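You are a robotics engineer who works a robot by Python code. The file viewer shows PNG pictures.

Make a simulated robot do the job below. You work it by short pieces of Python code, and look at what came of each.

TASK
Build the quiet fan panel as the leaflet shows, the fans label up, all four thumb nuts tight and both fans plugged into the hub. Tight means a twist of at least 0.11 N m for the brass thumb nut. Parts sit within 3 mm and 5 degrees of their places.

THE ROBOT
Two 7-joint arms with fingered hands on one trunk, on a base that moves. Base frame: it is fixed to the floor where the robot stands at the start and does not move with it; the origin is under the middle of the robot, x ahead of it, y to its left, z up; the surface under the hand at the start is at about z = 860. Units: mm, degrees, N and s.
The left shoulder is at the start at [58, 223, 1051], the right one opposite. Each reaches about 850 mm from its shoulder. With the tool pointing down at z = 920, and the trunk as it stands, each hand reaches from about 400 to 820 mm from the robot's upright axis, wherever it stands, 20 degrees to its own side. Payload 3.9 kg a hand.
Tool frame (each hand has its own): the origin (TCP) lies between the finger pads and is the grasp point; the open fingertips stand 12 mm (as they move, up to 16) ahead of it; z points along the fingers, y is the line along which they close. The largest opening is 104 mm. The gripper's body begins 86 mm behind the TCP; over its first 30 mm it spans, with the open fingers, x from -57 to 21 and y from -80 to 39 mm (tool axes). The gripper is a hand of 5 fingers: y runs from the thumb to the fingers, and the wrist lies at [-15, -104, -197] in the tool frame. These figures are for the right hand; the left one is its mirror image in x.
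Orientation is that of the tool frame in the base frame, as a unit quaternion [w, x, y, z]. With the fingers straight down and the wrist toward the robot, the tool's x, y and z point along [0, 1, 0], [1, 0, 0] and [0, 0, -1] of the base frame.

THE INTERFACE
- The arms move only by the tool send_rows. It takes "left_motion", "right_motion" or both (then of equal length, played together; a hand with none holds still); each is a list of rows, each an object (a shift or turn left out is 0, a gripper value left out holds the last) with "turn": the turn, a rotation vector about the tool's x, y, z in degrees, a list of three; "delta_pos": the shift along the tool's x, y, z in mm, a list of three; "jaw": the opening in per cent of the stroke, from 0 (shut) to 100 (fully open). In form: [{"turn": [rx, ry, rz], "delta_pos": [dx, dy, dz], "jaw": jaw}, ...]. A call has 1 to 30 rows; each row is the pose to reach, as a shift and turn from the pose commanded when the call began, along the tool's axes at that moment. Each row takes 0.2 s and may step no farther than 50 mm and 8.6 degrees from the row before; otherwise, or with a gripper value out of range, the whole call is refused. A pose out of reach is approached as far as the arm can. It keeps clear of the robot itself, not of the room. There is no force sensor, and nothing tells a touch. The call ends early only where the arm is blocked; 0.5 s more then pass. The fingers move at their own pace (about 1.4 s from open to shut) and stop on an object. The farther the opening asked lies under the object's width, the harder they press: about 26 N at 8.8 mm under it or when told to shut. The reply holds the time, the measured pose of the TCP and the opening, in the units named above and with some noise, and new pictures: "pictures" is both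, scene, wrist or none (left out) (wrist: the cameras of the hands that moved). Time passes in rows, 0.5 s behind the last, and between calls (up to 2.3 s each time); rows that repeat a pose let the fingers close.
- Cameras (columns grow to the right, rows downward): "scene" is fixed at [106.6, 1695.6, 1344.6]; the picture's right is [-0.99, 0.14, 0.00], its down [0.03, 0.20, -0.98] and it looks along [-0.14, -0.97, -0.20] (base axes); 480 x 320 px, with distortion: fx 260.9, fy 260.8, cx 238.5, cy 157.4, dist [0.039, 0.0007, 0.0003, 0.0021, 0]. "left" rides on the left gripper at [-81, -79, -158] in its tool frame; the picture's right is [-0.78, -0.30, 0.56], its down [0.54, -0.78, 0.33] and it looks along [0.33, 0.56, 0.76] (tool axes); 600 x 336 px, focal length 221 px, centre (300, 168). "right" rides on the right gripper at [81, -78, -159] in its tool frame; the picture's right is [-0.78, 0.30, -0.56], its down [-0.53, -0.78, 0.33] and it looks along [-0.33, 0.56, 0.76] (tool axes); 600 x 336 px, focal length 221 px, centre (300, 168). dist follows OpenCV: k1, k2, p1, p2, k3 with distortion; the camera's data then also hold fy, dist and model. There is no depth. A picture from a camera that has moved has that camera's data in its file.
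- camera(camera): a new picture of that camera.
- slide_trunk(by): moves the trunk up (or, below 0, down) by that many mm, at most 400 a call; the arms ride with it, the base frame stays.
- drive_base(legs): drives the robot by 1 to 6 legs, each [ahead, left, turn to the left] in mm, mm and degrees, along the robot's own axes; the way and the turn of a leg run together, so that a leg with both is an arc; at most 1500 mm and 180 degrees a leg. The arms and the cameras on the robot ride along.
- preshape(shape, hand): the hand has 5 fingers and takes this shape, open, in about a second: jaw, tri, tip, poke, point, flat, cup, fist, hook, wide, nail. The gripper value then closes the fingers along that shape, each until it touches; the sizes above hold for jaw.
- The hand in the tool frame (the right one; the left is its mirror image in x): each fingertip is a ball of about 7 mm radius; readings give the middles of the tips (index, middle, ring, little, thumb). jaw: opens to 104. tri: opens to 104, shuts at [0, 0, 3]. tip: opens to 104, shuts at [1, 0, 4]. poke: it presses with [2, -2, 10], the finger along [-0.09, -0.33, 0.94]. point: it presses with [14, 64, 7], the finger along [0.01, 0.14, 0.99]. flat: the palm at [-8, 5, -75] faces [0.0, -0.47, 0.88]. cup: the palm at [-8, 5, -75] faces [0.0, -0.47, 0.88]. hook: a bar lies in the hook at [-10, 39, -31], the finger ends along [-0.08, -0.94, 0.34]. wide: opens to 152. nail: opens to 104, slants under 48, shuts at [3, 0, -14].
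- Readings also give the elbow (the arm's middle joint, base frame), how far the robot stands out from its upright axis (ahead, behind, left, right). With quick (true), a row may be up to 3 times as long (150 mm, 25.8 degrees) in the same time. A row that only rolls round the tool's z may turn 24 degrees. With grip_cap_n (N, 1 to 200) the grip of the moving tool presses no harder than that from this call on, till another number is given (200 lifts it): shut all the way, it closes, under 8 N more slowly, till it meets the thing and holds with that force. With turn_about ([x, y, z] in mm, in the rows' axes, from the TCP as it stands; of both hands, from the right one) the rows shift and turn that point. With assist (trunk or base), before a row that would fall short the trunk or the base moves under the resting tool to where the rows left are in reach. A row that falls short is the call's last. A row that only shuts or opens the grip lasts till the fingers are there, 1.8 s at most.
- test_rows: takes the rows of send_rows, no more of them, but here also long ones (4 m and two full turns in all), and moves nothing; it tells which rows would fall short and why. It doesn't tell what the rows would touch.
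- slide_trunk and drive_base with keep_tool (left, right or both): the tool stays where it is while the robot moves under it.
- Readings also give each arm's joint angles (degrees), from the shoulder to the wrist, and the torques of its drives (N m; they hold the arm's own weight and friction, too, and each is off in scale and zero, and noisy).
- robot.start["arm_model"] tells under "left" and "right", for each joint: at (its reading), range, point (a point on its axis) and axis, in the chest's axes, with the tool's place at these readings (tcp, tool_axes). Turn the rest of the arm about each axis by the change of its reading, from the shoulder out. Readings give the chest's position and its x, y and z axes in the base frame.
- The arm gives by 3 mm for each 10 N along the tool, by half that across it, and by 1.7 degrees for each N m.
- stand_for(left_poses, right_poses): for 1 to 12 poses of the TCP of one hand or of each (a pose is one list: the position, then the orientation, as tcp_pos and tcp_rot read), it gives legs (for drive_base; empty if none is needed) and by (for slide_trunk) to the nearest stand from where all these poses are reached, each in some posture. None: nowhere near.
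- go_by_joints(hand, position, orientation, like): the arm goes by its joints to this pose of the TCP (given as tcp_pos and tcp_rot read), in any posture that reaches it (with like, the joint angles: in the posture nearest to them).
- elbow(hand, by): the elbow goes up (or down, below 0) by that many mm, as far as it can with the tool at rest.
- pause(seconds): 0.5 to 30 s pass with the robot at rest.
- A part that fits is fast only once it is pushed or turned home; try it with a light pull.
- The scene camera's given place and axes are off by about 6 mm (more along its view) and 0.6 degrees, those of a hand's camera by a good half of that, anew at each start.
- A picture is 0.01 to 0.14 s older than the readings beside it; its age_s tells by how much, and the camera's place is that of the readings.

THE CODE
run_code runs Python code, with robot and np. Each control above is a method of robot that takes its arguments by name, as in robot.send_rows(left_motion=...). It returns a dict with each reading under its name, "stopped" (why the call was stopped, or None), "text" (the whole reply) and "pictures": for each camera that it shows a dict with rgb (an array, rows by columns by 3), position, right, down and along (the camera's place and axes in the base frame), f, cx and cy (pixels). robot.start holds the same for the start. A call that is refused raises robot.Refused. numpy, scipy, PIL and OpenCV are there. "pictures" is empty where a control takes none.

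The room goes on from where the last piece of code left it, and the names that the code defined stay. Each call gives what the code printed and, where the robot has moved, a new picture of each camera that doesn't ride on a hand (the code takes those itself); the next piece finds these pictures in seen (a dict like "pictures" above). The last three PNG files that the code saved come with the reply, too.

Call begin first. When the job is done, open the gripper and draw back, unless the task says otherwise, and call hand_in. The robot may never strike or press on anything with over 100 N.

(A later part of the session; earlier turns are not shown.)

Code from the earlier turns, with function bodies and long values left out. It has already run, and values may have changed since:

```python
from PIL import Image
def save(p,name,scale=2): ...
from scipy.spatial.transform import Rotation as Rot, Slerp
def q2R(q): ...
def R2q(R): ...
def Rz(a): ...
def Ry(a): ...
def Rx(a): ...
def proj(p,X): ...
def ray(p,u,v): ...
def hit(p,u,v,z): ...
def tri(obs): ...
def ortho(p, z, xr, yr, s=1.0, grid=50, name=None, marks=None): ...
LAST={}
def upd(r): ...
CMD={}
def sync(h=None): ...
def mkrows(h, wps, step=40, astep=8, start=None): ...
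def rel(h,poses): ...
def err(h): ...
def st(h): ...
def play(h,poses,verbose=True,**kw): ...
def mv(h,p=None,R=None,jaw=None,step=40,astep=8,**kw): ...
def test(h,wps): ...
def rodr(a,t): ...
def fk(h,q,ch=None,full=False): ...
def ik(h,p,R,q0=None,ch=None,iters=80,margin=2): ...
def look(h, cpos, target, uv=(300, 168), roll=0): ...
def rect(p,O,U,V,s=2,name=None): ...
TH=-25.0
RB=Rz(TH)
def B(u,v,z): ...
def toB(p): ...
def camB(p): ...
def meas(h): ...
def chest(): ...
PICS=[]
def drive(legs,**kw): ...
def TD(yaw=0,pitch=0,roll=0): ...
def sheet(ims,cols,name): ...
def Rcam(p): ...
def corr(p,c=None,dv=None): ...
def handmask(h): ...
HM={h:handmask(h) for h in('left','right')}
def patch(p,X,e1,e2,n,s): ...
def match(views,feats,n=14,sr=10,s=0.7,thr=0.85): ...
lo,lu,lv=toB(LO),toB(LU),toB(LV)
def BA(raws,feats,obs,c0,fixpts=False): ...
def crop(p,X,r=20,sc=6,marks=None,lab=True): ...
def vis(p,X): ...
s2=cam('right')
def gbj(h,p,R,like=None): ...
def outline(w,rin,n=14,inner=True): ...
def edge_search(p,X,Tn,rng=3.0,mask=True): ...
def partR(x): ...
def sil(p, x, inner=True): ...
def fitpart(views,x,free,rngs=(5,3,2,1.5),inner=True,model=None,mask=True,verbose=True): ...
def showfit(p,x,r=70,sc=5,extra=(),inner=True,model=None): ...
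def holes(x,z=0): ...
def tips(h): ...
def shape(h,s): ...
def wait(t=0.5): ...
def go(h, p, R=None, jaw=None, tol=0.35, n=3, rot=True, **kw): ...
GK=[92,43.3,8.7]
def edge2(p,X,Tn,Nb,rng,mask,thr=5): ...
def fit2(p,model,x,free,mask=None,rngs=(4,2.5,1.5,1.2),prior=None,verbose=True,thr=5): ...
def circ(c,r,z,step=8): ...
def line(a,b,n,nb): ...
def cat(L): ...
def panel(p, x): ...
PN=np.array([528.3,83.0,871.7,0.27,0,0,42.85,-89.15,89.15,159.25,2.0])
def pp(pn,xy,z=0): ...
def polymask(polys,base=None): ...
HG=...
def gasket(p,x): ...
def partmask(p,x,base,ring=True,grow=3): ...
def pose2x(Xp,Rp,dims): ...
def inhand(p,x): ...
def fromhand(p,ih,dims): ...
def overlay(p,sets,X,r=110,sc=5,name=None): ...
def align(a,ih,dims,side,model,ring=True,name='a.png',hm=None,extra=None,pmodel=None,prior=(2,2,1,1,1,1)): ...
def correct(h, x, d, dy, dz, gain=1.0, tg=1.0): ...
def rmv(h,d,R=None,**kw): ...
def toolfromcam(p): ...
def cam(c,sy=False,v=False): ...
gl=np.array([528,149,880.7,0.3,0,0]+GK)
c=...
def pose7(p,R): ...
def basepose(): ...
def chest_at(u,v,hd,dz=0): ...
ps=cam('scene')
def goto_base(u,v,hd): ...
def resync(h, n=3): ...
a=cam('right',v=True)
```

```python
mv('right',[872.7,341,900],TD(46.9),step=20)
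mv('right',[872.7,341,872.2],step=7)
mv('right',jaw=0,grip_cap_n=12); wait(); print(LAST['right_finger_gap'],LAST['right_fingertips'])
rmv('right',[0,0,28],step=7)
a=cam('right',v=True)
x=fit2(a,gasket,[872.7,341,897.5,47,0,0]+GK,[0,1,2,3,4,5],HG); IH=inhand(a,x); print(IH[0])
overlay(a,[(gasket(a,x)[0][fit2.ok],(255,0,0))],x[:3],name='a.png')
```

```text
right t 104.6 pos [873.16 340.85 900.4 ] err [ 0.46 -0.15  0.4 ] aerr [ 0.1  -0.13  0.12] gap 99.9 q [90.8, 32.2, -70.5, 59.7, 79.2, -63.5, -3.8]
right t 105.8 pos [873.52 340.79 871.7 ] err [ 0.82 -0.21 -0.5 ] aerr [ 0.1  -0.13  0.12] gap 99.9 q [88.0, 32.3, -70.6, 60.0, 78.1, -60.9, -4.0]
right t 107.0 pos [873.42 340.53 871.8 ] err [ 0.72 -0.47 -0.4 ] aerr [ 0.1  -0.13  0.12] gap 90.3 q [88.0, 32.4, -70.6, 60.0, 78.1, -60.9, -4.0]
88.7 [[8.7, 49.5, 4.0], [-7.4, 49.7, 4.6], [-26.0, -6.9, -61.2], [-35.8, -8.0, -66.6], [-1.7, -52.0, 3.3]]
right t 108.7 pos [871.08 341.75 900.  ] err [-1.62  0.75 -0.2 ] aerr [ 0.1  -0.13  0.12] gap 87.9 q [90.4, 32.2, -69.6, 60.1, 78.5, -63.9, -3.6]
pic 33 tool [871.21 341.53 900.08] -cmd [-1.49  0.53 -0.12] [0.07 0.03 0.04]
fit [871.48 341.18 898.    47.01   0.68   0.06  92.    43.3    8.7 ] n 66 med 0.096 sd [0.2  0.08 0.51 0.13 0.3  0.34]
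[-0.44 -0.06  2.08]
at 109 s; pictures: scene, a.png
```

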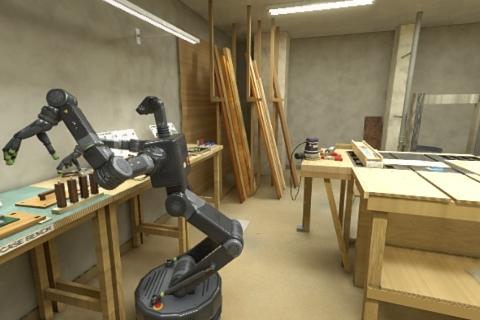

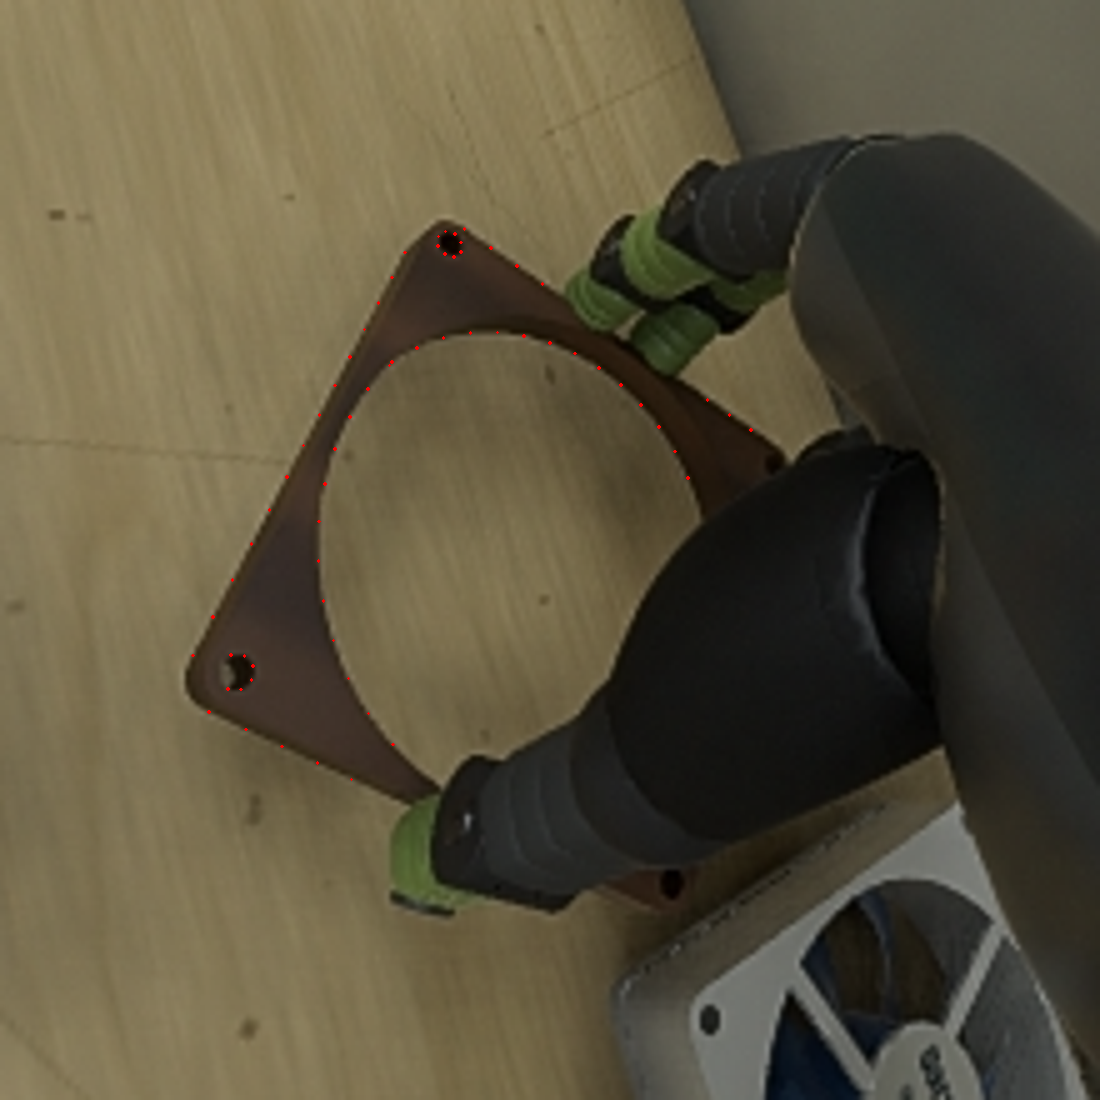

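```python
mv('right',[850,341,990],step=25)
mv('right',[600,250,1000],TD(70))
goto_base(110,230,0)
mv('right',pp(PN,(0,-66),100),TD(90.3),step=30); resync('right',2)
mv('right',pp(PN,(0,-66),70),TD(90.3),step=15)
a=cam('right',v=True)
x,pn,d,dy=align(a,IH,GK,-1,gasket,extra=[gl],prior=(.5,.5,.5,.3,.5,.5)); print(inhand(a,x)[0])
```

```text
right t 109.8 pos [849.13 342.44 989.3 ] err [-0.87  1.44 -0.7 ] aerr [ 0.1  -0.13  0.12] gap 87.9 q [98.7, 33.5, -68.8, 64.6, 80.5, -72.8, 0.9]
right t 111.7 pos [ 598.99  248.75 1000.1 ] err [-1.01 -1.25  0.1 ] aerr [-0.    0.    0.08] gap 87.8 q [94.1, 68.1, -60.0, 122.2, 100.7, -76.1, 4.6]
base None [192.6, 158.5, -24.8] [107.57 225.05   0.  ]
(np.float64(107.56988529735794), np.float64(225.04606145656774), 0.1999999999999993) elbows [ 195.8   775.28 1101.3 ] [ 296.68 -293.85 1076.  ]
right t 115.5 pos [529.12  16.46 971.6 ] err [ 0.51 -0.54 -0.1 ] aerr [-0.03  0.11 -0.12] gap 90.4 q [86.8, 60.8, -58.0, 107.0, 116.7, -85.4, -40.8]
resync [-0.12 -0.11 -0.4 ] [-0.08  0.16 -0.26]
right t 117.7 pos [528.53  17.73 941.4 ] err [-0.08  0.73 -0.3 ] aerr [ 0.03 -0.11  0.35] gap 89.2 q [83.7, 62.2, -60.2, 108.6, 115.0, -81.5, -43.6]
pic 34 tool [528.66  17.36 941.52] -cmd [ 0.05  0.36 -0.18] [ 0.02 -0.18  0.34]
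fit [529.45  16.77 938.74  90.65   0.79   0.33  92.    43.3    8.7 ] n 63 med 0.108 sd [0.1  0.16 0.34 0.11 0.25 0.22]
fit [527.7   83.68 870.86   0.31   0.     0.    42.85 -89.15  89.15 159.25   2.  ] n 91 med 0.085 sd [0.06 0.05 0.13 0.04]
hole-stud [ 1.03 -1.21  8.92] [ 1.51 -0.72  8.26] mean [ 1.27 -0.97  8.59] dyaw 0.33 tilt [0.79 0.33]
[-0.78 -0.61  2.78]
at 118 s; pictures: scene, a.png
```

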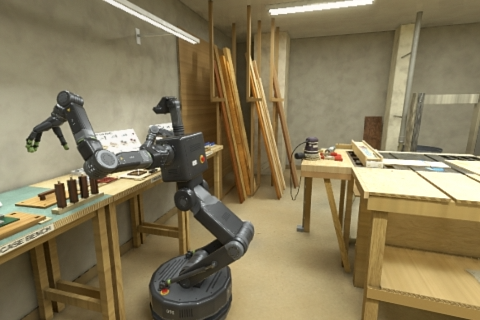

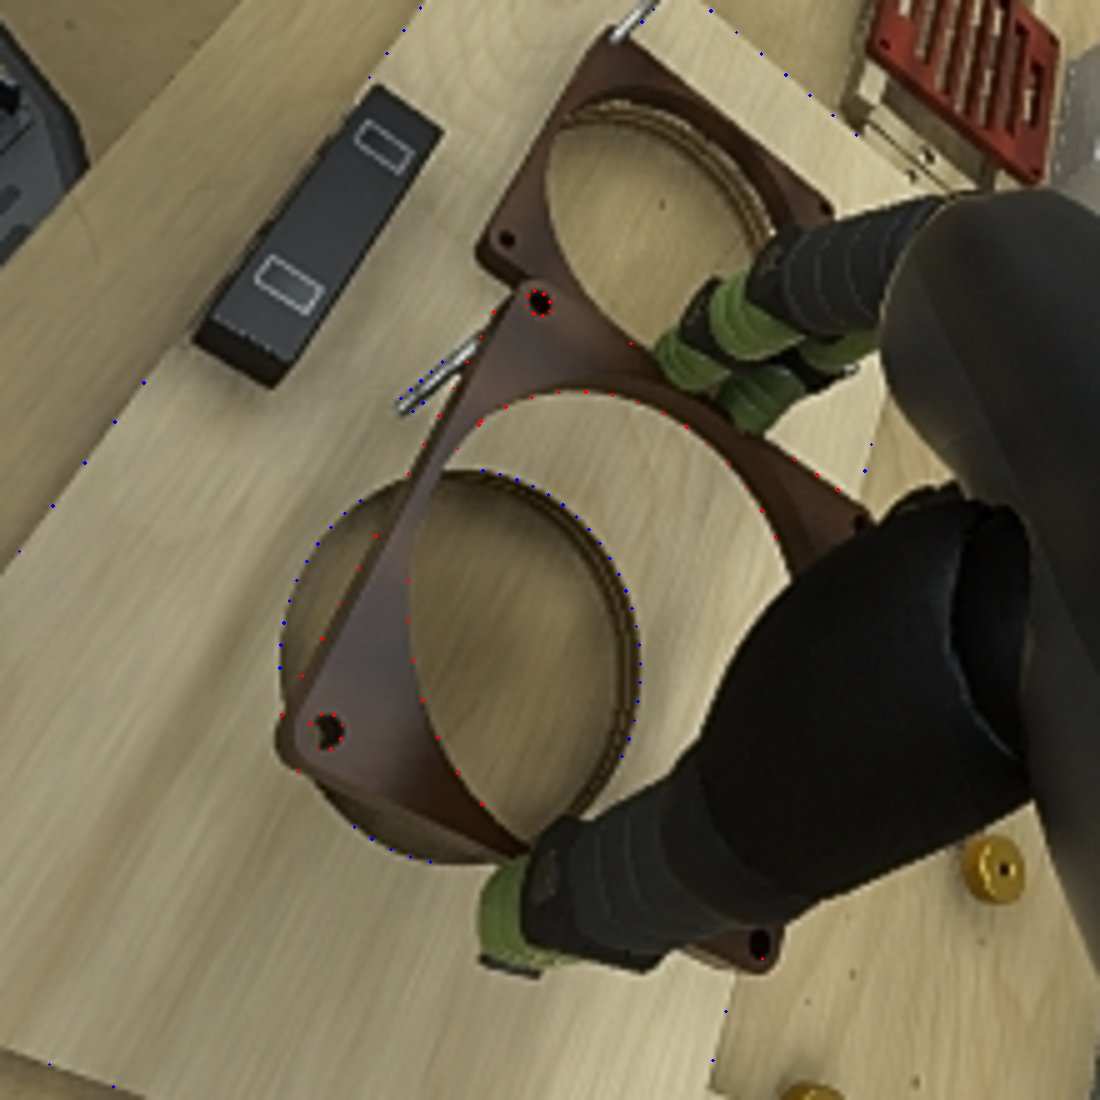

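```python
IH=inhand(a,x)
for i in range(3):
    correct('right',x,d,dy,3,0.9,0.6)
    a=cam('right'); x,pn,d,dy=align(a,IH,GK,-1,gasket,extra=[gl],prior=(.5,.5,.5,.3,.5,.5))
    if np.linalg.norm(d[:2])<0.5 and abs(dy)<0.3: break
if np.linalg.norm(d[:2])<0.6:
    rmv('right',[-d[0],-d[1],-d[2]-5],step=1.5)
    a=cam('right',v=True); x,pn,d,dy=align(a,IH,GK,-1,gasket,extra=[gl]); print(IH[0],inhand(a,x)[0])
```

```text
right t 118.5 pos [527.66  17.21 936.7 ] err [ 0.28 -0.62  0.59] aerr [-0.05 -0.2   0.18] gap 89.2 q [82.9, 62.8, -60.2, 109.7, 114.3, -80.1, -43.5]
fit [527.78  17.03 934.5   90.01   0.37   0.33  92.    43.3    8.7 ] n 60 med 0.068 sd [0.1  0.17 0.36 0.12 0.23 0.23]
fit [527.19  83.32 871.77   0.28   0.     0.    42.85 -89.15  89.15 159.25   2.  ] n 85 med 0.056 sd [0.06 0.05 0.11 0.04]
hole-stud [ 0.41 -0.14  3.45] [ 0.02 -0.53  3.41] mean [ 0.22 -0.34  3.43] dyaw -0.27 tilt [0.37 0.33]
right t 120.0 pos [526.59  17.38 927.9 ] err [-0.57 -0.79  0.22] aerr [-0.17 -0.22  0.18] gap 89.2 q [81.7, 63.1, -60.5, 110.1, 113.7, -79.2, -44.0]
pic 36 tool [526.26  17.   926.44] -cmd [-0.9  -1.17 -1.24] [-0.11 -0.21  0.09]
fit [527.09  16.29 923.8   90.09   0.11   0.4   92.    43.3    8.7 ] n 59 med 0.07 sd [0.13 0.2  0.5  0.13 0.26 0.31]
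fit [527.01  82.39 869.86   0.32   0.     0.    42.85 -89.15  89.15 159.25   2.  ] n 77 med 0.059 sd [0.06 0.06 0.12 0.04]
hole-stud [-0.14 -0.01 -5.57] [-0.47 -0.33 -5.15] mean [-0.3  -0.17 -5.36] dyaw -0.23 tilt [0.11 0.4 ]
[-0.78 -0.61  2.78] [-0.79 -0.72  2.64]
at 120 s; pictures: scene, a.png
```

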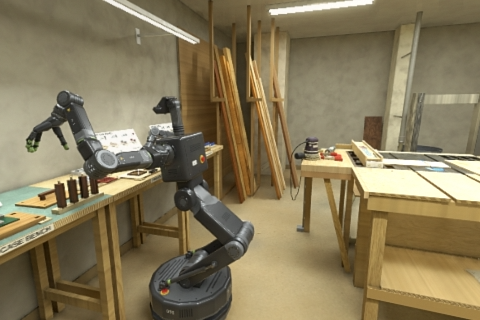

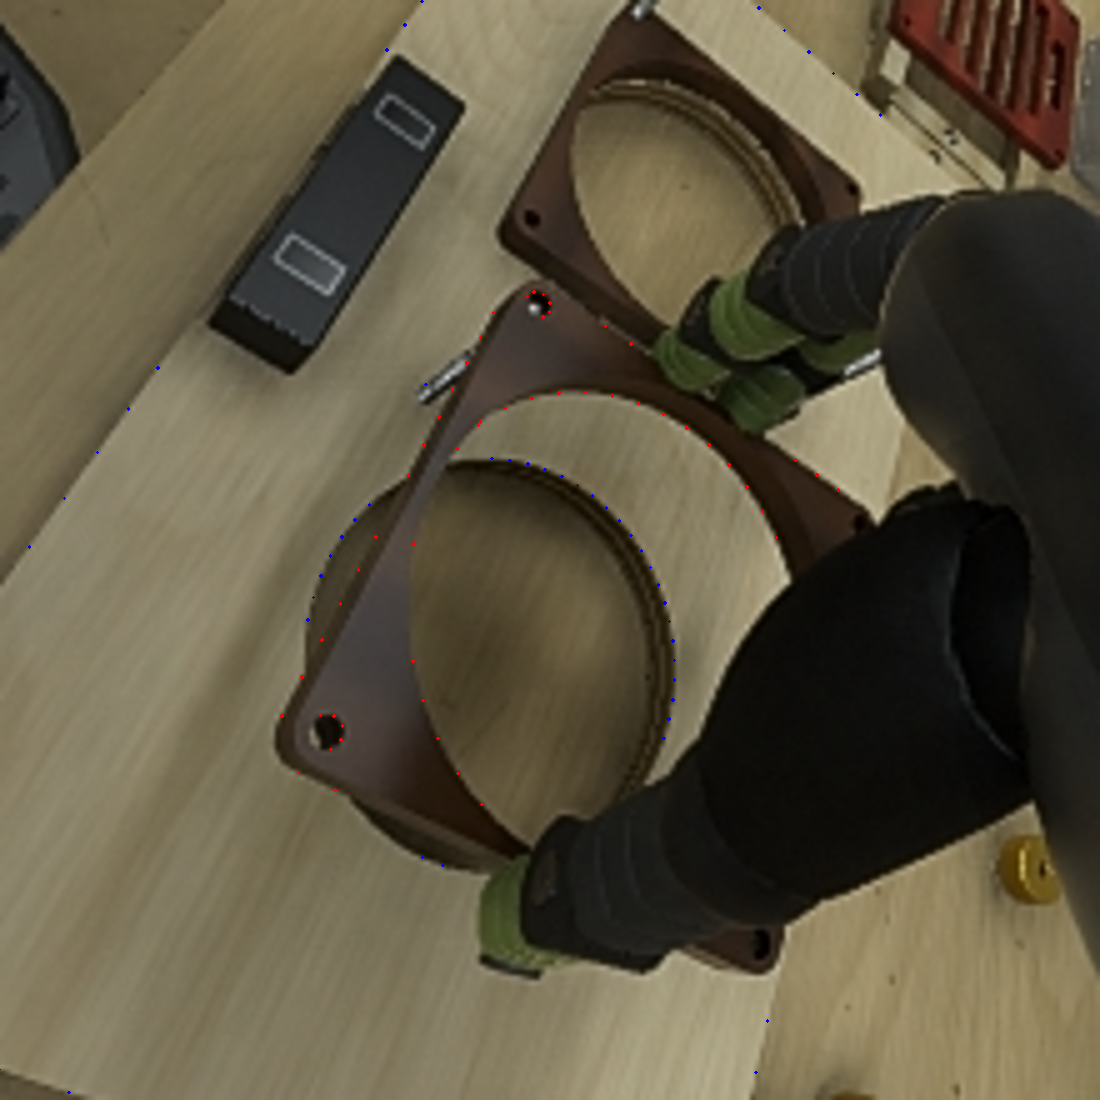

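```python
rmv('right',[0.3,0.3,-44],step=5); a=cam('right',v=True)
mv('right',jaw=97); rmv('right',[0,0,70],step=15); rmv('right',[30,20,20])
a=cam('right'); save(a,'a.png')
gr=fit2(a,gasket,[528.6,17,880.7,0.3,0,0]+GK,[0,1,2,3,4,5]); g_=fit2(a,gasket,gl,[0,1,2,3,4,5]); pn=fit2(a,panel,PN,[0,1,2,3],partmask(a,g_,partmask(a,gr,HM['right'],False),False)); print(gr[:3]-pp(pn,(0,-66)),g_[:3]-pp(pn,(0,66)))
```

```text
right t 122.7 pos [527.55  18.16 883.1 ] err [ 0.09 -0.31 -0.58] aerr [ 0.08 -0.29  0.04] gap 89.0 q [76.2, 63.8, -61.9, 110.6, 110.5, -74.6, -47.3]
pic 37 tool [526.93  18.09 884.71] -cmd [-0.54 -0.38  1.03] [ 0.06 -0.23  0.1 ]
right t 124.1 pos [527.63  17.75 884.4 ] err [ 0.17 -0.72  0.72] aerr [ 0.08 -0.29  0.04] gap 97.1 q [76.2, 63.7, -62.0, 110.5, 110.5, -74.6, -47.4]
right t 125.6 pos [528.13  18.09 953.3 ] err [ 0.67 -0.38 -0.38] aerr [ 0.08 -0.29  0.04] gap 100.0 q [86.2, 62.3, -60.2, 109.0, 116.0, -82.0, -42.1]
right t 126.6 pos [556.73  39.82 974.  ] err [-0.73  1.35  0.32] aerr [-0.05 -0.2   0.04] gap 99.9 q [89.6, 55.0, -60.4, 102.1, 114.5, -84.8, -40.4]
fit [529.36  17.12 880.98   0.26   0.06  -0.32  92.    43.3    8.7 ] n 108 med 0.079 sd [0.08 0.08 0.26 0.08 0.34 0.34]
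fit [528.7  150.1  881.01   0.26   0.06   0.15  92.    43.3    8.7 ] n 115 med 0.084 sd [0.1  0.28 0.42 0.16 0.19 0.24]
fit [528.44  83.77 870.98   0.29   0.     0.    42.85 -89.15  89.15 159.25   2.  ] n 62 med 0.065 sd [0.05 0.06 0.15 0.04]
[ 0.59 -0.66 10.  ] [ 0.59  0.32 10.03]
at 127 s; pictures: scene, a.png
```

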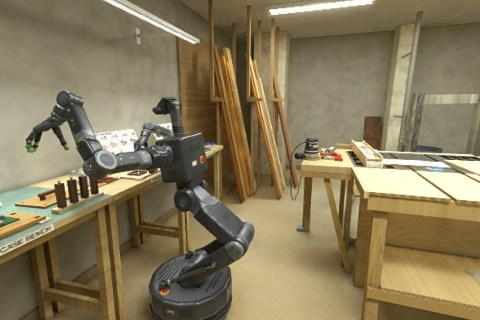

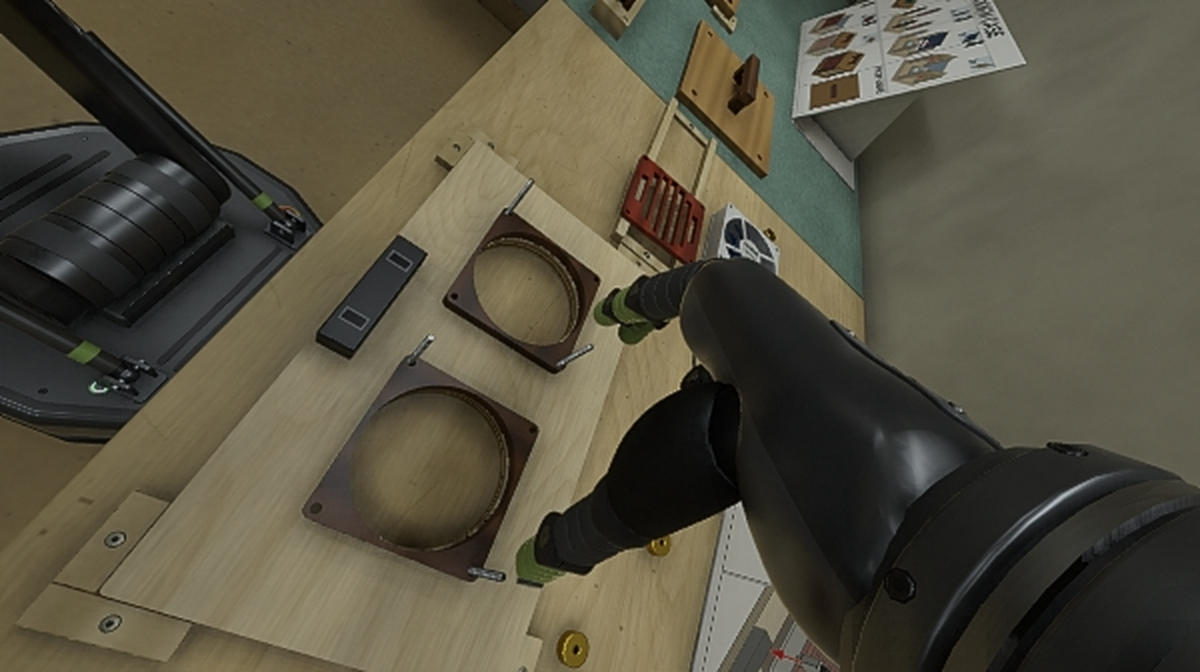

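```python
mv('right',[600,200,1020],TD(70))
goto_base(145,320,18)
mv('right',[800,290,950],TD(50)); resync('right',2)
f1=cam('right'); save(f1,'a.png')
p,R=look('right',np.array([700,215,1010.]),[760,215,865],(160,200),0)
print(p,R,ik('right',p,R),np.array(LAST['right_fingertips'])@R.T+p)
```

```text
right t 128.3 pos [ 600.76  200.25 1020.5 ] err [0.76 0.25 0.5 ] aerr [-0.23 -0.01  0.08] gap 99.9 q [100.3, 31.2, -67.0, 96.0, 97.3, -77.1, -3.6]
base None [269.7, 231.8, -7.2] [146.47 324.06   0.  ]
(np.float64(146.46829709229036), np.float64(324.06229022656214), 17.8) elbows [  62.67  869.34 1104.1 ] [ 584.5    68.76 1092.7 ]
right t 133.2 pos [800.86 288.38 950.4 ] err [ 0.86 -1.62  0.4 ] aerr [0.03 0.23 0.07] gap 99.9 q [93.6, 47.9, -69.4, 84.5, 83.5, -70.0, 3.2]
resync [ 0.03 -0.72 -0.04] [0.07 0.22 0.11]
[734.46 117.88 844.26] [[ 0.64  0.75  0.18]
 [ 0.74 -0.66  0.1 ]
 [ 0.19  0.07 -0.98]] (array([ 77.56,  68.19, -75.17, 119.31,  39.17, -94.2 , 111.27]), np.float64(0.032190064314186355)) [[784.03  86.06 847.83]
 [772.85  75.03 842.91]
 [702.4   98.8  892.49]
 [693.75  90.12 896.56]
 [691.85 156.49 838.06]]
at 134 s; pictures: scene, a.png
```

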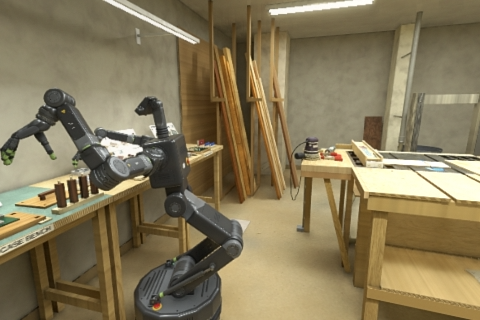

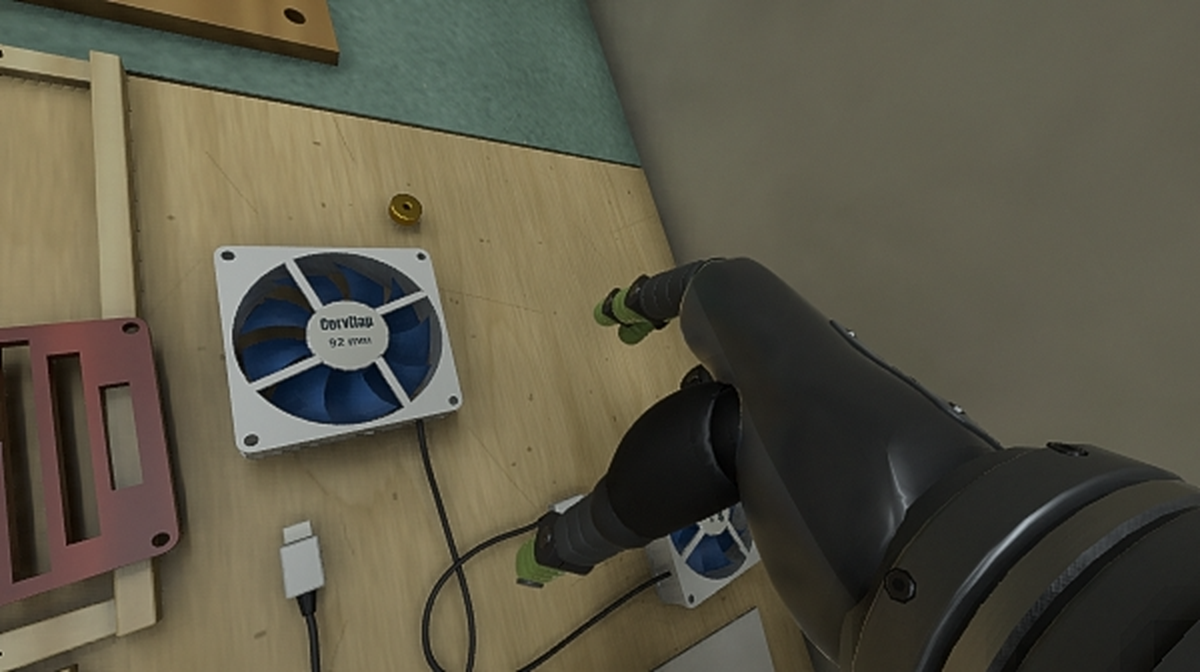

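```python
def handpts(h,p,R):
    P=np.array([[x,y,z] for x in(-58,24) for y,z in((-68,10),(74,10),(-68,-60),(74,-60),(-80,-129),(39,-129))]+[[81,-78,-159],[-15,-104,-197]],float)
    if h=='left': P[:,0]*=-1
    return P@R.T+p
LFN=np.cross(lu,lv);LFN/=np.linalg.norm(LFN);LFN*=np.sign(LFN[2])
def leafdist(P):
    # distance to the leaflet sheet (as a rectangle)
    d=np.atleast_2d(P)-lo; A=np.linalg.lstsq(np.c_[lu,lv],d.T,rcond=None)[0].T.clip(0,1); return np.linalg.norm(d-A@np.array([lu,lv]),axis=1)
res=[]
T=np.array([755,215,863.])
for az in range(60,241,30):
  for el in (35,50,65):
    for dist in (130,160):
      for uv in ((80,100),(80,200),(140,80)):
        for roll in range(-120,121,30):
            c=T+dist*np.array([np.cos(np.radians(az))*np.cos(np.radians(el)),np.sin(np.radians(az))*np.cos(np.radians(el)),np.sin(np.radians(el))])
            p,R=look('right',c,T,uv,roll); P=handpts('right',p,R)
            if P[:,2].min()<910 or P[-2:,2].min()<960 or leafdist(P).min()<60 or P[:,0].max()>950: continue
            ang=np.degrees(np.linalg.norm(Rot.from_matrix(R@CMD['right'][1].T).as_rotvec()))
            res.append((ang,az,el,dist,uv,roll,p,R))
res.sort(key=lambda t:t[0]);print(len(res))
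for r in res[:8]: print(r[:6],r[6],ik('right',r[6],r[7]))
```

```text
9
(np.float64(80.49959075766007), 240, 50, 160, (80, 200), -120) [808.05 289.49 964.97] (array([  70.63,   54.58,  -47.61,   83.14,  121.74,  -56.51, -103.36]), np.float64(0.025387167165847414))
(np.float64(113.20250571954588), 90, 50, 160, (140, 80), -60) [658.59 153.38 943.76] (array([ 131.38,   20.31, -143.97,   86.26,  107.47, -113.  ,   96.52]), np.float64(0.1122998911897822))
(np.float64(114.08968913091279), 90, 50, 160, (80, 100), -60) [673.32 141.41 968.59] (array([ 134.03,   19.36, -145.  ,   89.66,  100.2 , -113.  ,   94.4 ]), np.float64(19.430455254186732))
(np.float64(118.59288248233676), 60, 65, 160, (80, 100), -60) [662.49 134.96 953.95] (array([ 132.72,   25.93, -145.  ,   80.67,  113.52, -113.  ,   92.37]), np.float64(4.36728381556123))
(np.float64(129.8139408690261), 60, 50, 160, (80, 200), -60) [686.1  152.04 963.25] (array([ 132.  ,   18.92, -145.  ,   84.1 ,  104.84, -113.  ,  108.93]), np.float64(45.68939576758464))
(np.float64(136.0444118628842), 60, 50, 130, (80, 100), -60) [644.78 165.62 949.8 ] (array([ 131.23,   21.42, -145.  ,   84.65,  119.64, -113.  ,  110.42]), np.float64(53.49079040760249))
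(np.float64(136.04441186288423), 60, 50, 160, (80, 100), -60) [654.42 182.32 972.78] (array([ 133.59,   19.07, -145.  ,   82.67,  120.92, -113.  ,  108.3 ]), np.float64(62.59568209347458))
(np.float64(136.08020314626853), 60, 50, 160, (140, 80), -60) [645.32 200.21 948.82] (array([ 130.54,   19.32, -145.  ,   77.93,  128.36, -113.  ,  110.82]), np.float64(33.952679029362294))
at 134 s; pictures: none, as the robot has not moved
```

```python
p,R=np.array([775,215,925.]),TD(25); print(leafdist(handpts('right',p,R)).min())
mv('right',p,R,step=25); f2=cam('right'); save(f2,'a.png')
sheet([crop(f2,np.array([755,215,862]),50,8),crop(f1,np.array([755,235,862]),50,8)],2,'b.png')
```

```text
53.08290635324689
right t 135.6 pos [775.21 214.19 924.9 ] err [ 0.21 -0.81 -0.1 ] aerr [ 0.17 -0.55 -0.  ] gap 99.9 q [90.6, 61.2, -72.0, 102.3, 68.4, -70.7, 34.6]
at 136 s; pictures: scene, a.png, b.png
```

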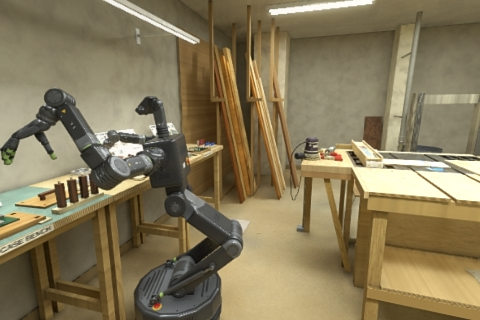

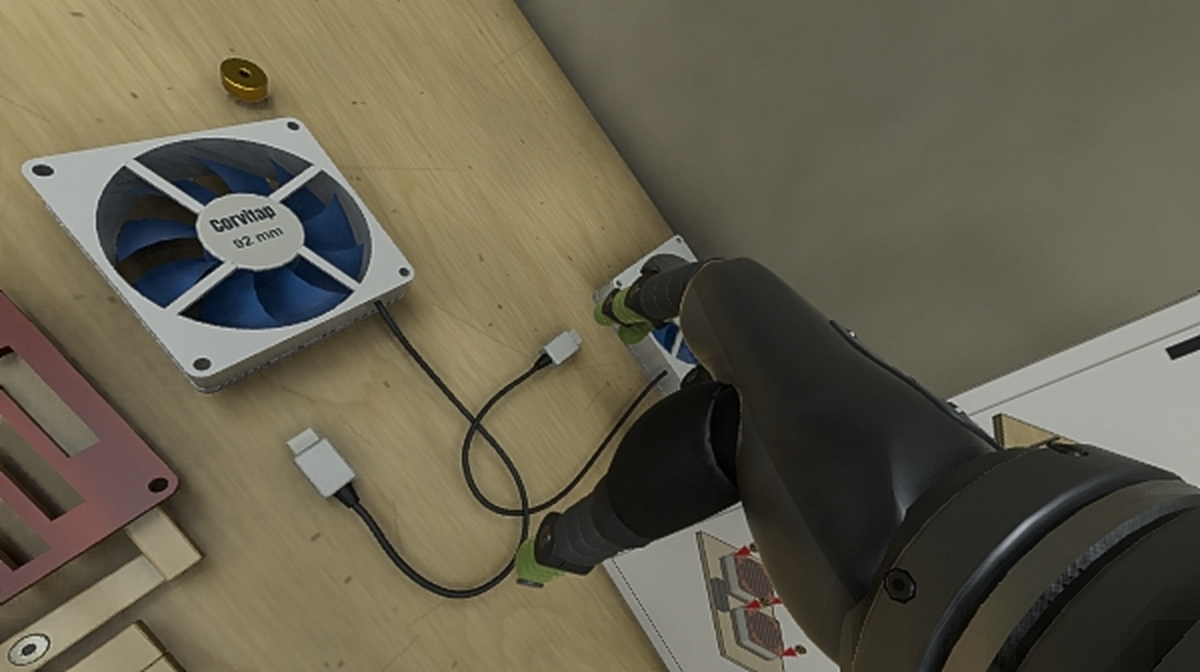

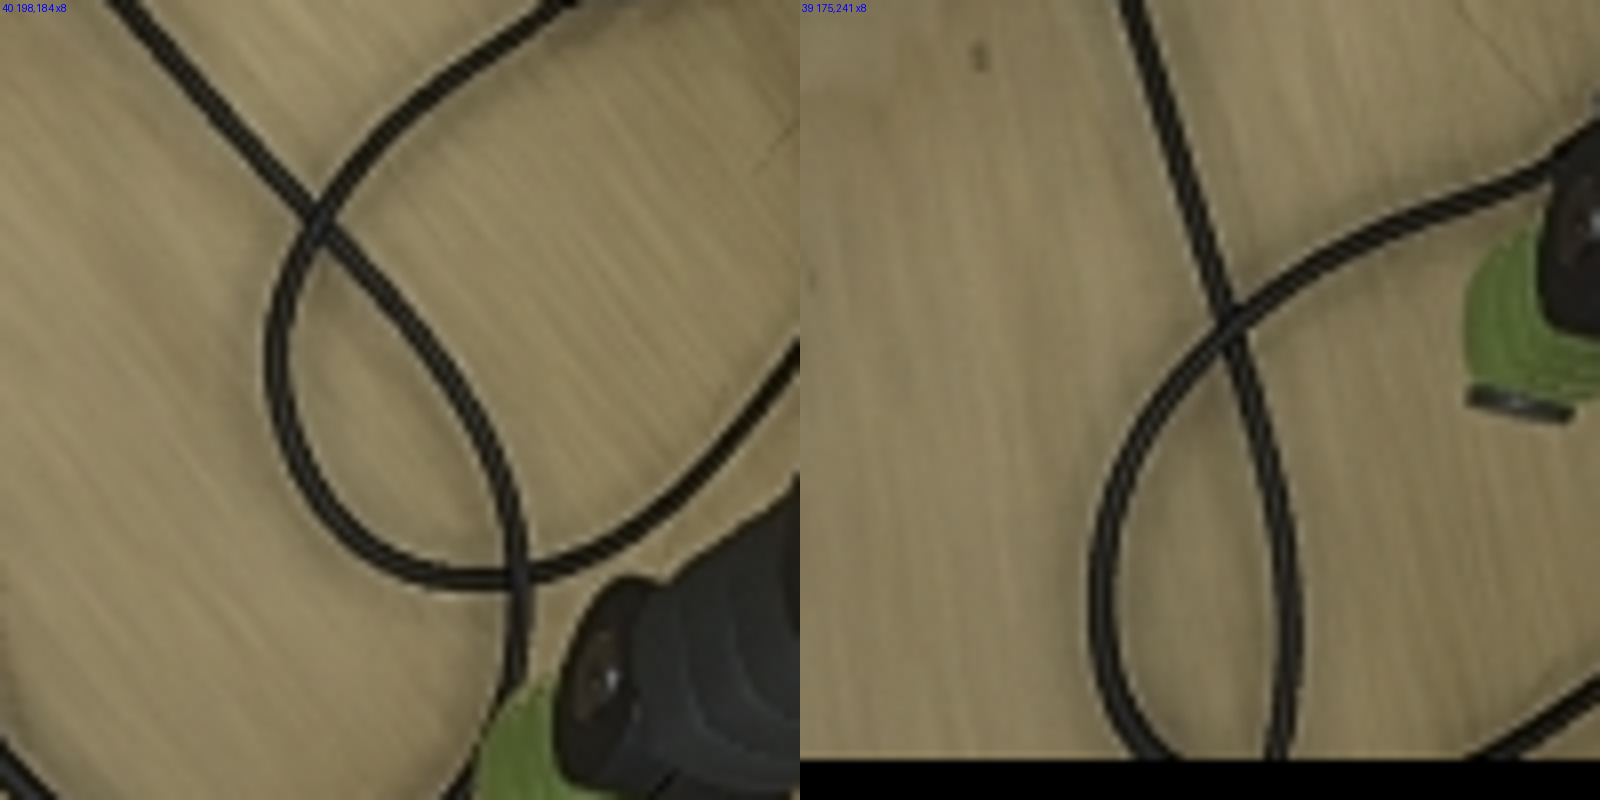

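```python
ps_=[f2]+[cam('right') for i in range(5)]
avg=np.mean([p['rgb'].astype(float) for p in ps_],0)
def enh(img,u,v,r=14,sc=24,lo_=10,hi_=70):
    c=img[v-r:v+r,u-r:u+r].mean(2); c=np.clip((c-lo_)/(hi_-lo_),0,1)*255
    return Image.fromarray(c.astype(np.uint8)).resize((2*r*sc,2*r*sc),Image.BICUBIC).convert('RGB')
sheet([enh(avg,238,212),enh(avg,262,256)],2,'a.png')
```

```text
at 136 s; pictures: a.png
```

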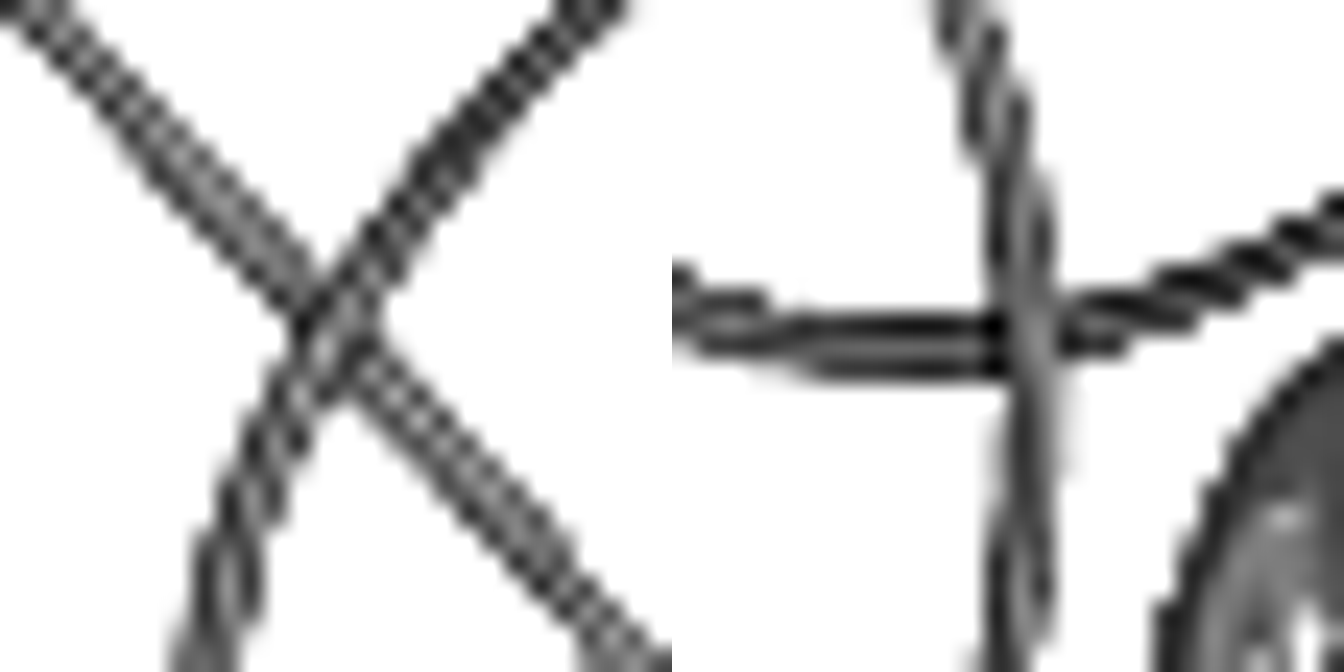

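```python
p,R=np.array([870,270,985.]),TD(0); print(leafdist(handpts('right',p,R)).min(),ik('right',p,R))
mv('right',[800,270,985],TD(0),step=25); f3=cam('right')
p,R=np.array([840,240,975.]),TD(-35); print(leafdist(handpts('right',p,R)).min(),ik('right',p,R))
print(test('right',[(p,R,None)]))
save(f3,'a.png')
sheet([ortho(f3,860,(760,1040),(60,340),2.5,grid=20),ortho(corr(PICS[1]),860,(760,1040),(60,340),2.5,grid=20)],2,'b.png')
```

```text
72.43402954432334 (array([100.9 ,  37.32, -74.98,  72.88,  58.41, -83.56,  50.51]), np.float64(0.011430012138510878))
right t 136.8 pos [799.76 270.87 984.9 ] err [-0.24  0.87 -0.1 ] aerr [-0.18 -0.29 -0.16] gap 99.9 q [100.2, 44.3, -74.1, 93.1, 58.7, -91.0, 61.7]
8.143453509081693 (array([ 103.51,   35.51,  -81.79,   76.16,   54.06, -102.13,   85.66]), np.float64(0.02914412801338745))
every row is in reach
right fingertips at the last pose, as now bent (base frame): [[898.0, -183.0, 972.0], [884.0, -191.0, 971.0], [837.0, -144.0, 1030.0], [827.0, -149.0, 1037.0], [833.0, -88.0, 973.0]]
at 137 s; pictures: scene, a.png, b.png
```

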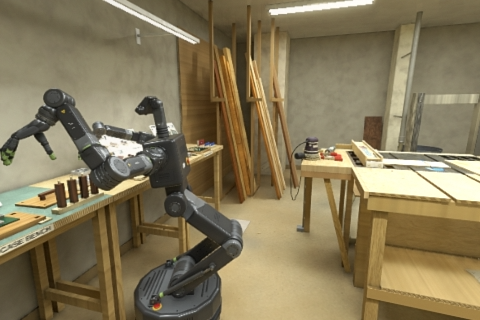

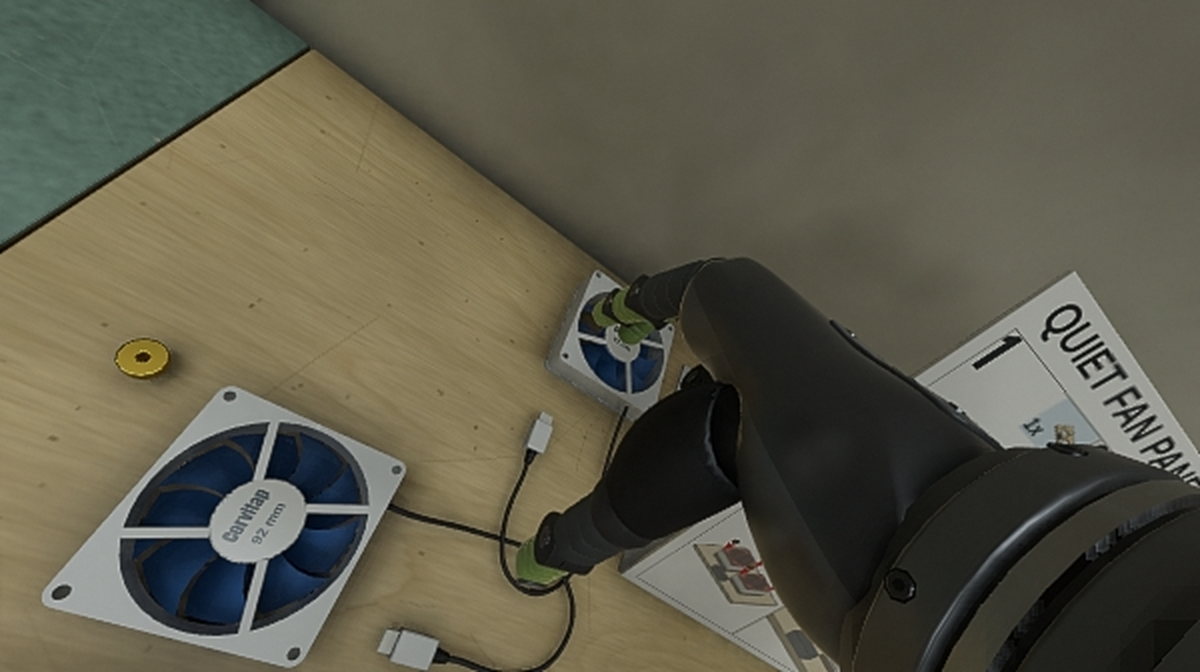

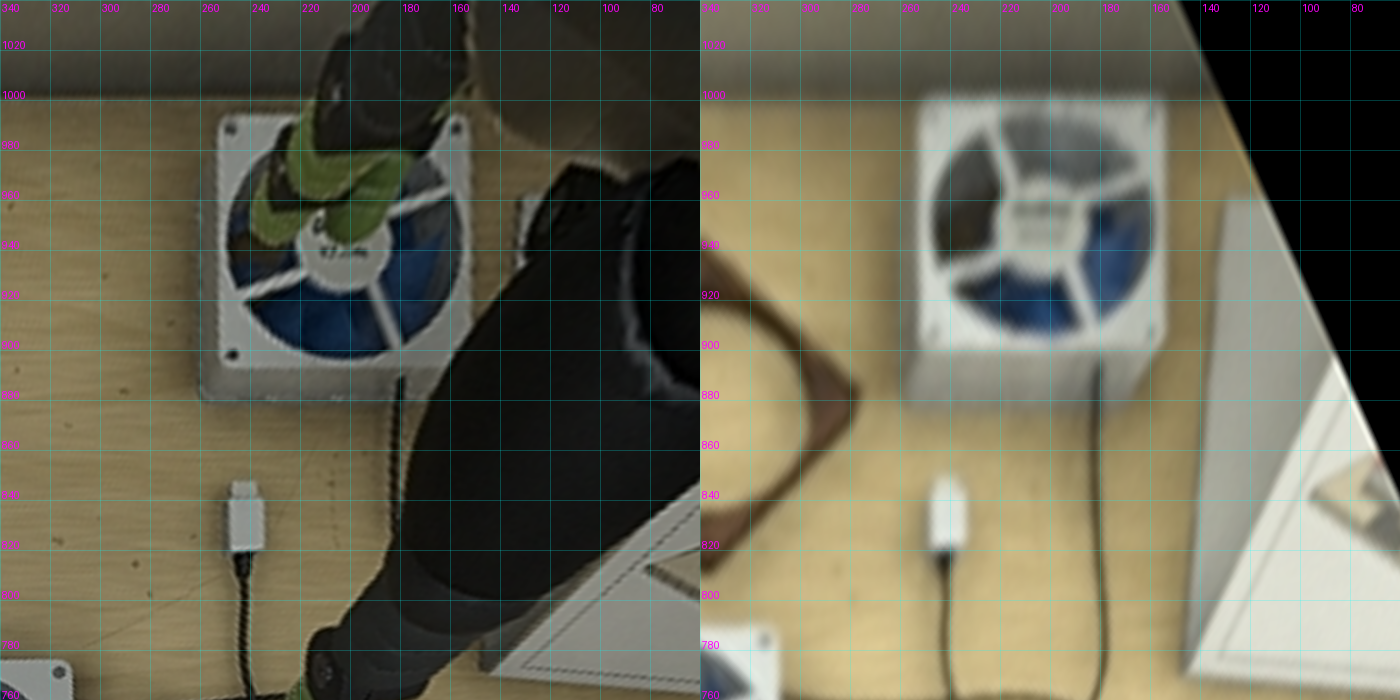

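```python
def fanm(p,x):
    # x: cx,cy,ztop,yaw,rx,ry,w,rin,th,rhub
    R=partR(x); c=R.T@(p['position']-x[:3]); P,N=outline(x[6],x[7],inner=False)
    T=np.c_[-N[:,1],N[:,0],0*N[:,0]]; L=[(np.c_[P,0*P[:,0]],T,-np.c_[N,0*N[:,0]])]
    X,Tn,Nb=circ((0,0),x[7],0,6); L.append((X,Tn,Nb))
    X,Tn,Nb=circ((0,0),x[9],0,15); L.append((X,Tn,-Nb))
    for s in((-1,1),(1,-1),(1,1),(-1,-1)): L.append(circ(np.array(s)*41.25,2.5,0,45))
    X,Tn,Nb=cat(L); return X@R.T+x[:3],Tn@R.T,Nb@R.T
ims=[]
for p in (f1,f2,f3,s2):
    x=fit2(p,fanm,[723.6,359,885,0.5,0,0,92,43,25,17],[0,1,2,3,7,9]); ims.append(overlay(p,[(fanm(p,x)[0][fit2.ok],(255,0,0))],x[:3],r=105,sc=3))
    xx=fit2(p,fanm,x,[0,1,2,3,6,7,9])
sheet(ims,2,'a.png')
```

```text
fit [725.1  360.96 884.88   0.93   0.     0.    92.    43.2   25.    17.27] n 172 med 0.112 sd [0.04 0.07 0.19 0.09 0.05 0.08]
fit [725.33 361.46 883.39   0.95   0.     0.    92.61  43.49  25.    17.39] n 172 med 0.106 sd [0.06 0.13 0.37 0.08 0.17 0.08 0.09]
fit [726.01 359.52 885.03   0.9    0.     0.    92.    43.28  25.    17.26] n 172 med 0.109 sd [0.04 0.08 0.14 0.07 0.04 0.11]
fit [726.25 360.   884.1    0.91   0.     0.    92.42  43.48  25.    17.33] n 172 med 0.104 sd [0.07 0.15 0.27 0.06 0.14 0.06 0.11]
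fit [724.96 360.18 885.7    0.91   0.     0.    92.    43.24  25.    17.29] n 171 med 0.067 sd [0.03 0.03 0.16 0.07 0.04 0.06]
fit [724.96 360.22 884.44   0.91   0.     0.    92.44  43.45  25.    17.37] n 171 med 0.063 sd [0.03 0.03 0.36 0.06 0.14 0.07 0.06]
fit [724.49 359.78 884.39   0.84   0.     0.    92.    43.21  25.    17.3 ] n 172 med 0.054 sd [0.03 0.03 0.2  0.07 0.04 0.06]
fit [724.5  359.72 882.92   0.85   0.     0.    92.47  43.42  25.    17.38] n 172 med 0.052 sd [0.03 0.04 0.5  0.07 0.17 0.08 0.07]
at 137 s; pictures: a.png
```

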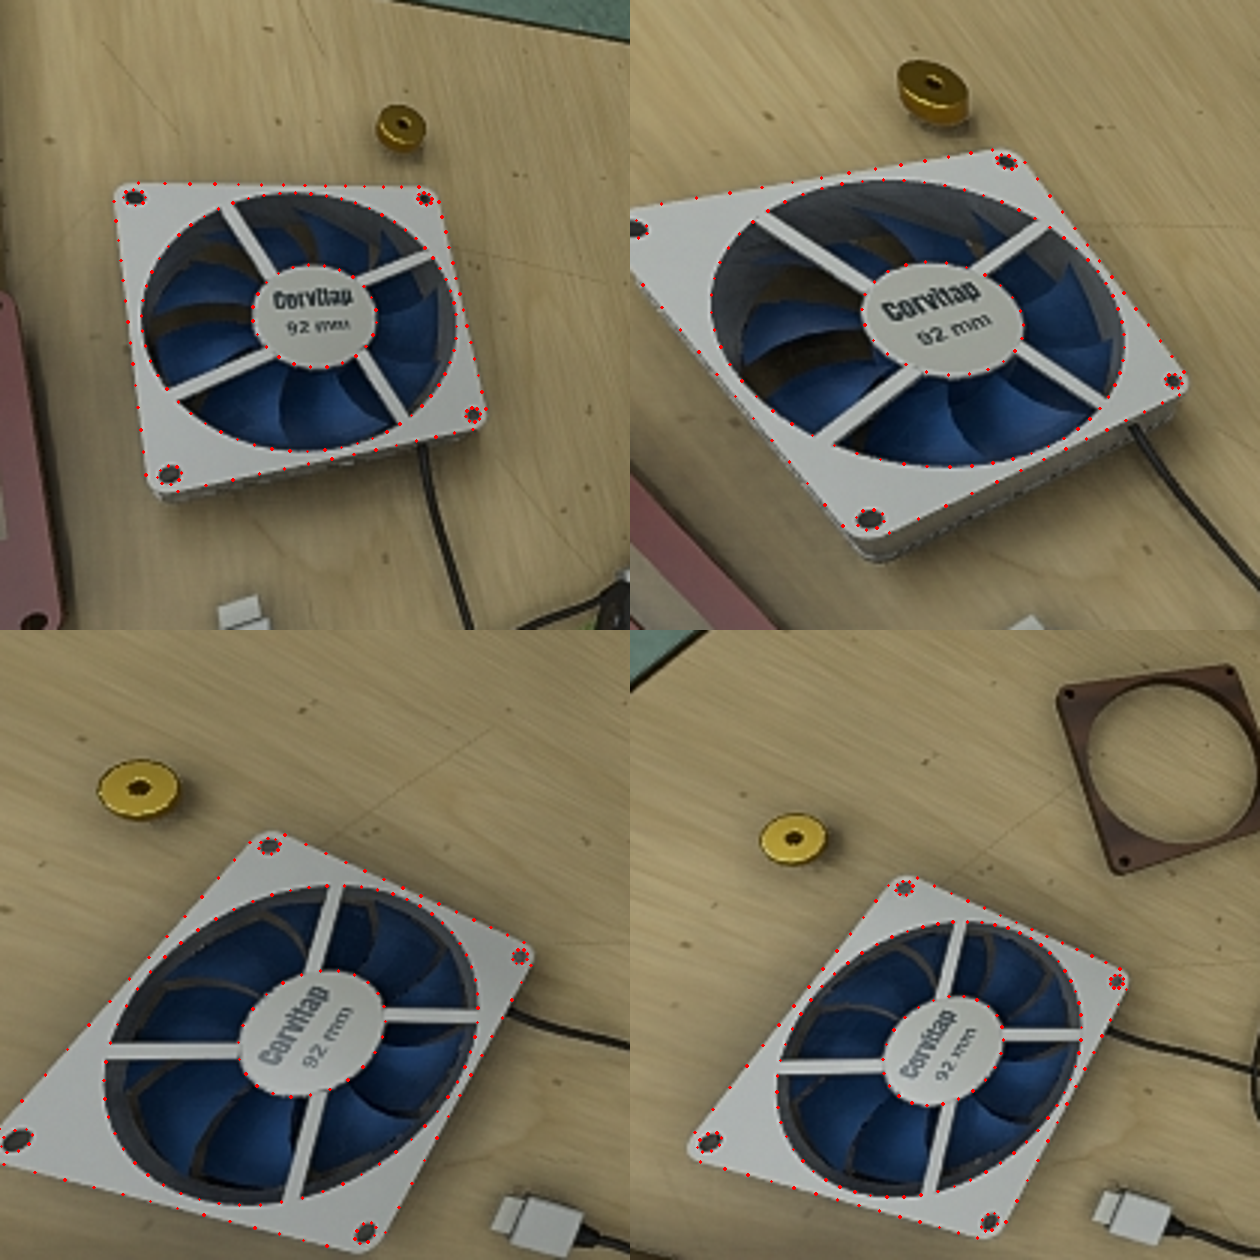

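```python
FN=[92.1,43.25,25,17.3]
print(test('right',[([725,360,960],TD(90.9),None),([725,360,878],TD(90.9),None)]))
mv('right',[725,360,950],TD(90.9),jaw=100); resync('right',2)
mv('right',[725,360,905],step=15)
a=cam('right',v=True); x=fit2(a,fanm,[725,360,885,0.9,0,0]+FN,[0,1,2,3]); 
off=x[:3]-a['tool'][0]; print(off)
rmv('right',[off[0],off[1],off[2]-7],step=7)
mv('right',jaw=0,grip_cap_n=15); wait(); print(LAST['right_finger_gap'],LAST['right_fingertips'])
rmv('right',[0,0,30],step=7)
a=cam('right',v=True)
x=fit2(a,fanm,list(a['tool'][0]+[0,0,7])+[0.9,0,0]+FN,[0,1,2,3,4,5],HG); IH=inhand(a,x); print(IH[0])
overlay(a,[(fanm(a,x)[0][fit2.ok],(255,0,0))],x[:3],name='a.png')
```

```text
every row is in reach
right fingertips at the last pose, as now bent (base frame): [[825.0, 75.0, 875.0], [840.0, 68.0, 874.0], [829.0, 3.0, 933.0], [839.0, -3.0, 940.0], [786.0, -34.0, 876.0]]
right t 139.7 pos [724.55 359.27 949.7 ] err [-0.45 -0.73 -0.3 ] aerr [-0.15 -0.39 -0.39] gap 94.8 q [90.8, 39.6, -65.1, 82.9, 100.5, -77.5, -31.1]
resync [ 0.2   1.13 -0.7 ] [-0.14 -0.37 -0.34]
right t 144.2 pos [724.93 359.89 903.7 ] err [-0.07 -0.11 -1.3 ] aerr [-0.   -0.02  0.07] gap 94.8 q [85.8, 40.3, -65.7, 84.3, 98.1, -73.6, -32.6]
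pic 47 tool [725.22 359.4  905.55] -cmd [ 0.22 -0.6   0.55] [-0.08  0.   -0.11]
fit [725.32 359.53 884.78   0.84   0.     0.    92.1   43.25  25.    17.3 ] n 106 med 0.115 sd [0.06 0.09 0.22 0.11]
[  0.1    0.13 -20.77]
right t 146.6 pos [724.37 359.18 877.3 ] err [-0.73 -0.95  0.07] aerr [-0.   -0.02  0.07] gap 94.8 q [83.9, 40.9, -67.5, 84.6, 97.7, -70.5, -33.9]
right t 148.0 pos [724.14 358.97 877.3 ] err [-0.96 -1.17  0.07] aerr [-0.   -0.02  0.07] gap 86.8 q [83.9, 41.0, -67.5, 84.7, 97.7, -70.5, -33.9]
86.3 [[9.3, 52.3, 4.7], [-8.1, 51.7, 3.5], [-24.7, -5.2, -63.8], [-36.8, -6.4, -69.9], [-0.2, -50.0, 3.3]]
right t 150.2 pos [725.61 358.88 908.9 ] err [ 0.52 -1.25  1.67] aerr [-0.12 -0.04 -0.16] gap 85.3 q [86.6, 40.6, -66.2, 84.4, 98.7, -73.6, -32.4]
pic 48 tool [724.54 358.94 908.35] -cmd [-0.56 -1.2   1.12] [-0.02 -0.01 -0.08]
fit [724.26 362.01 913.73   1.65   0.97   0.48  92.1   43.25  25.    17.3 ] n 83 med 0.152 sd [0.15 0.26 0.55 0.15 0.42 0.27]
[ 0.22  3.05 -5.39]
at 150 s; pictures: scene, a.png
```

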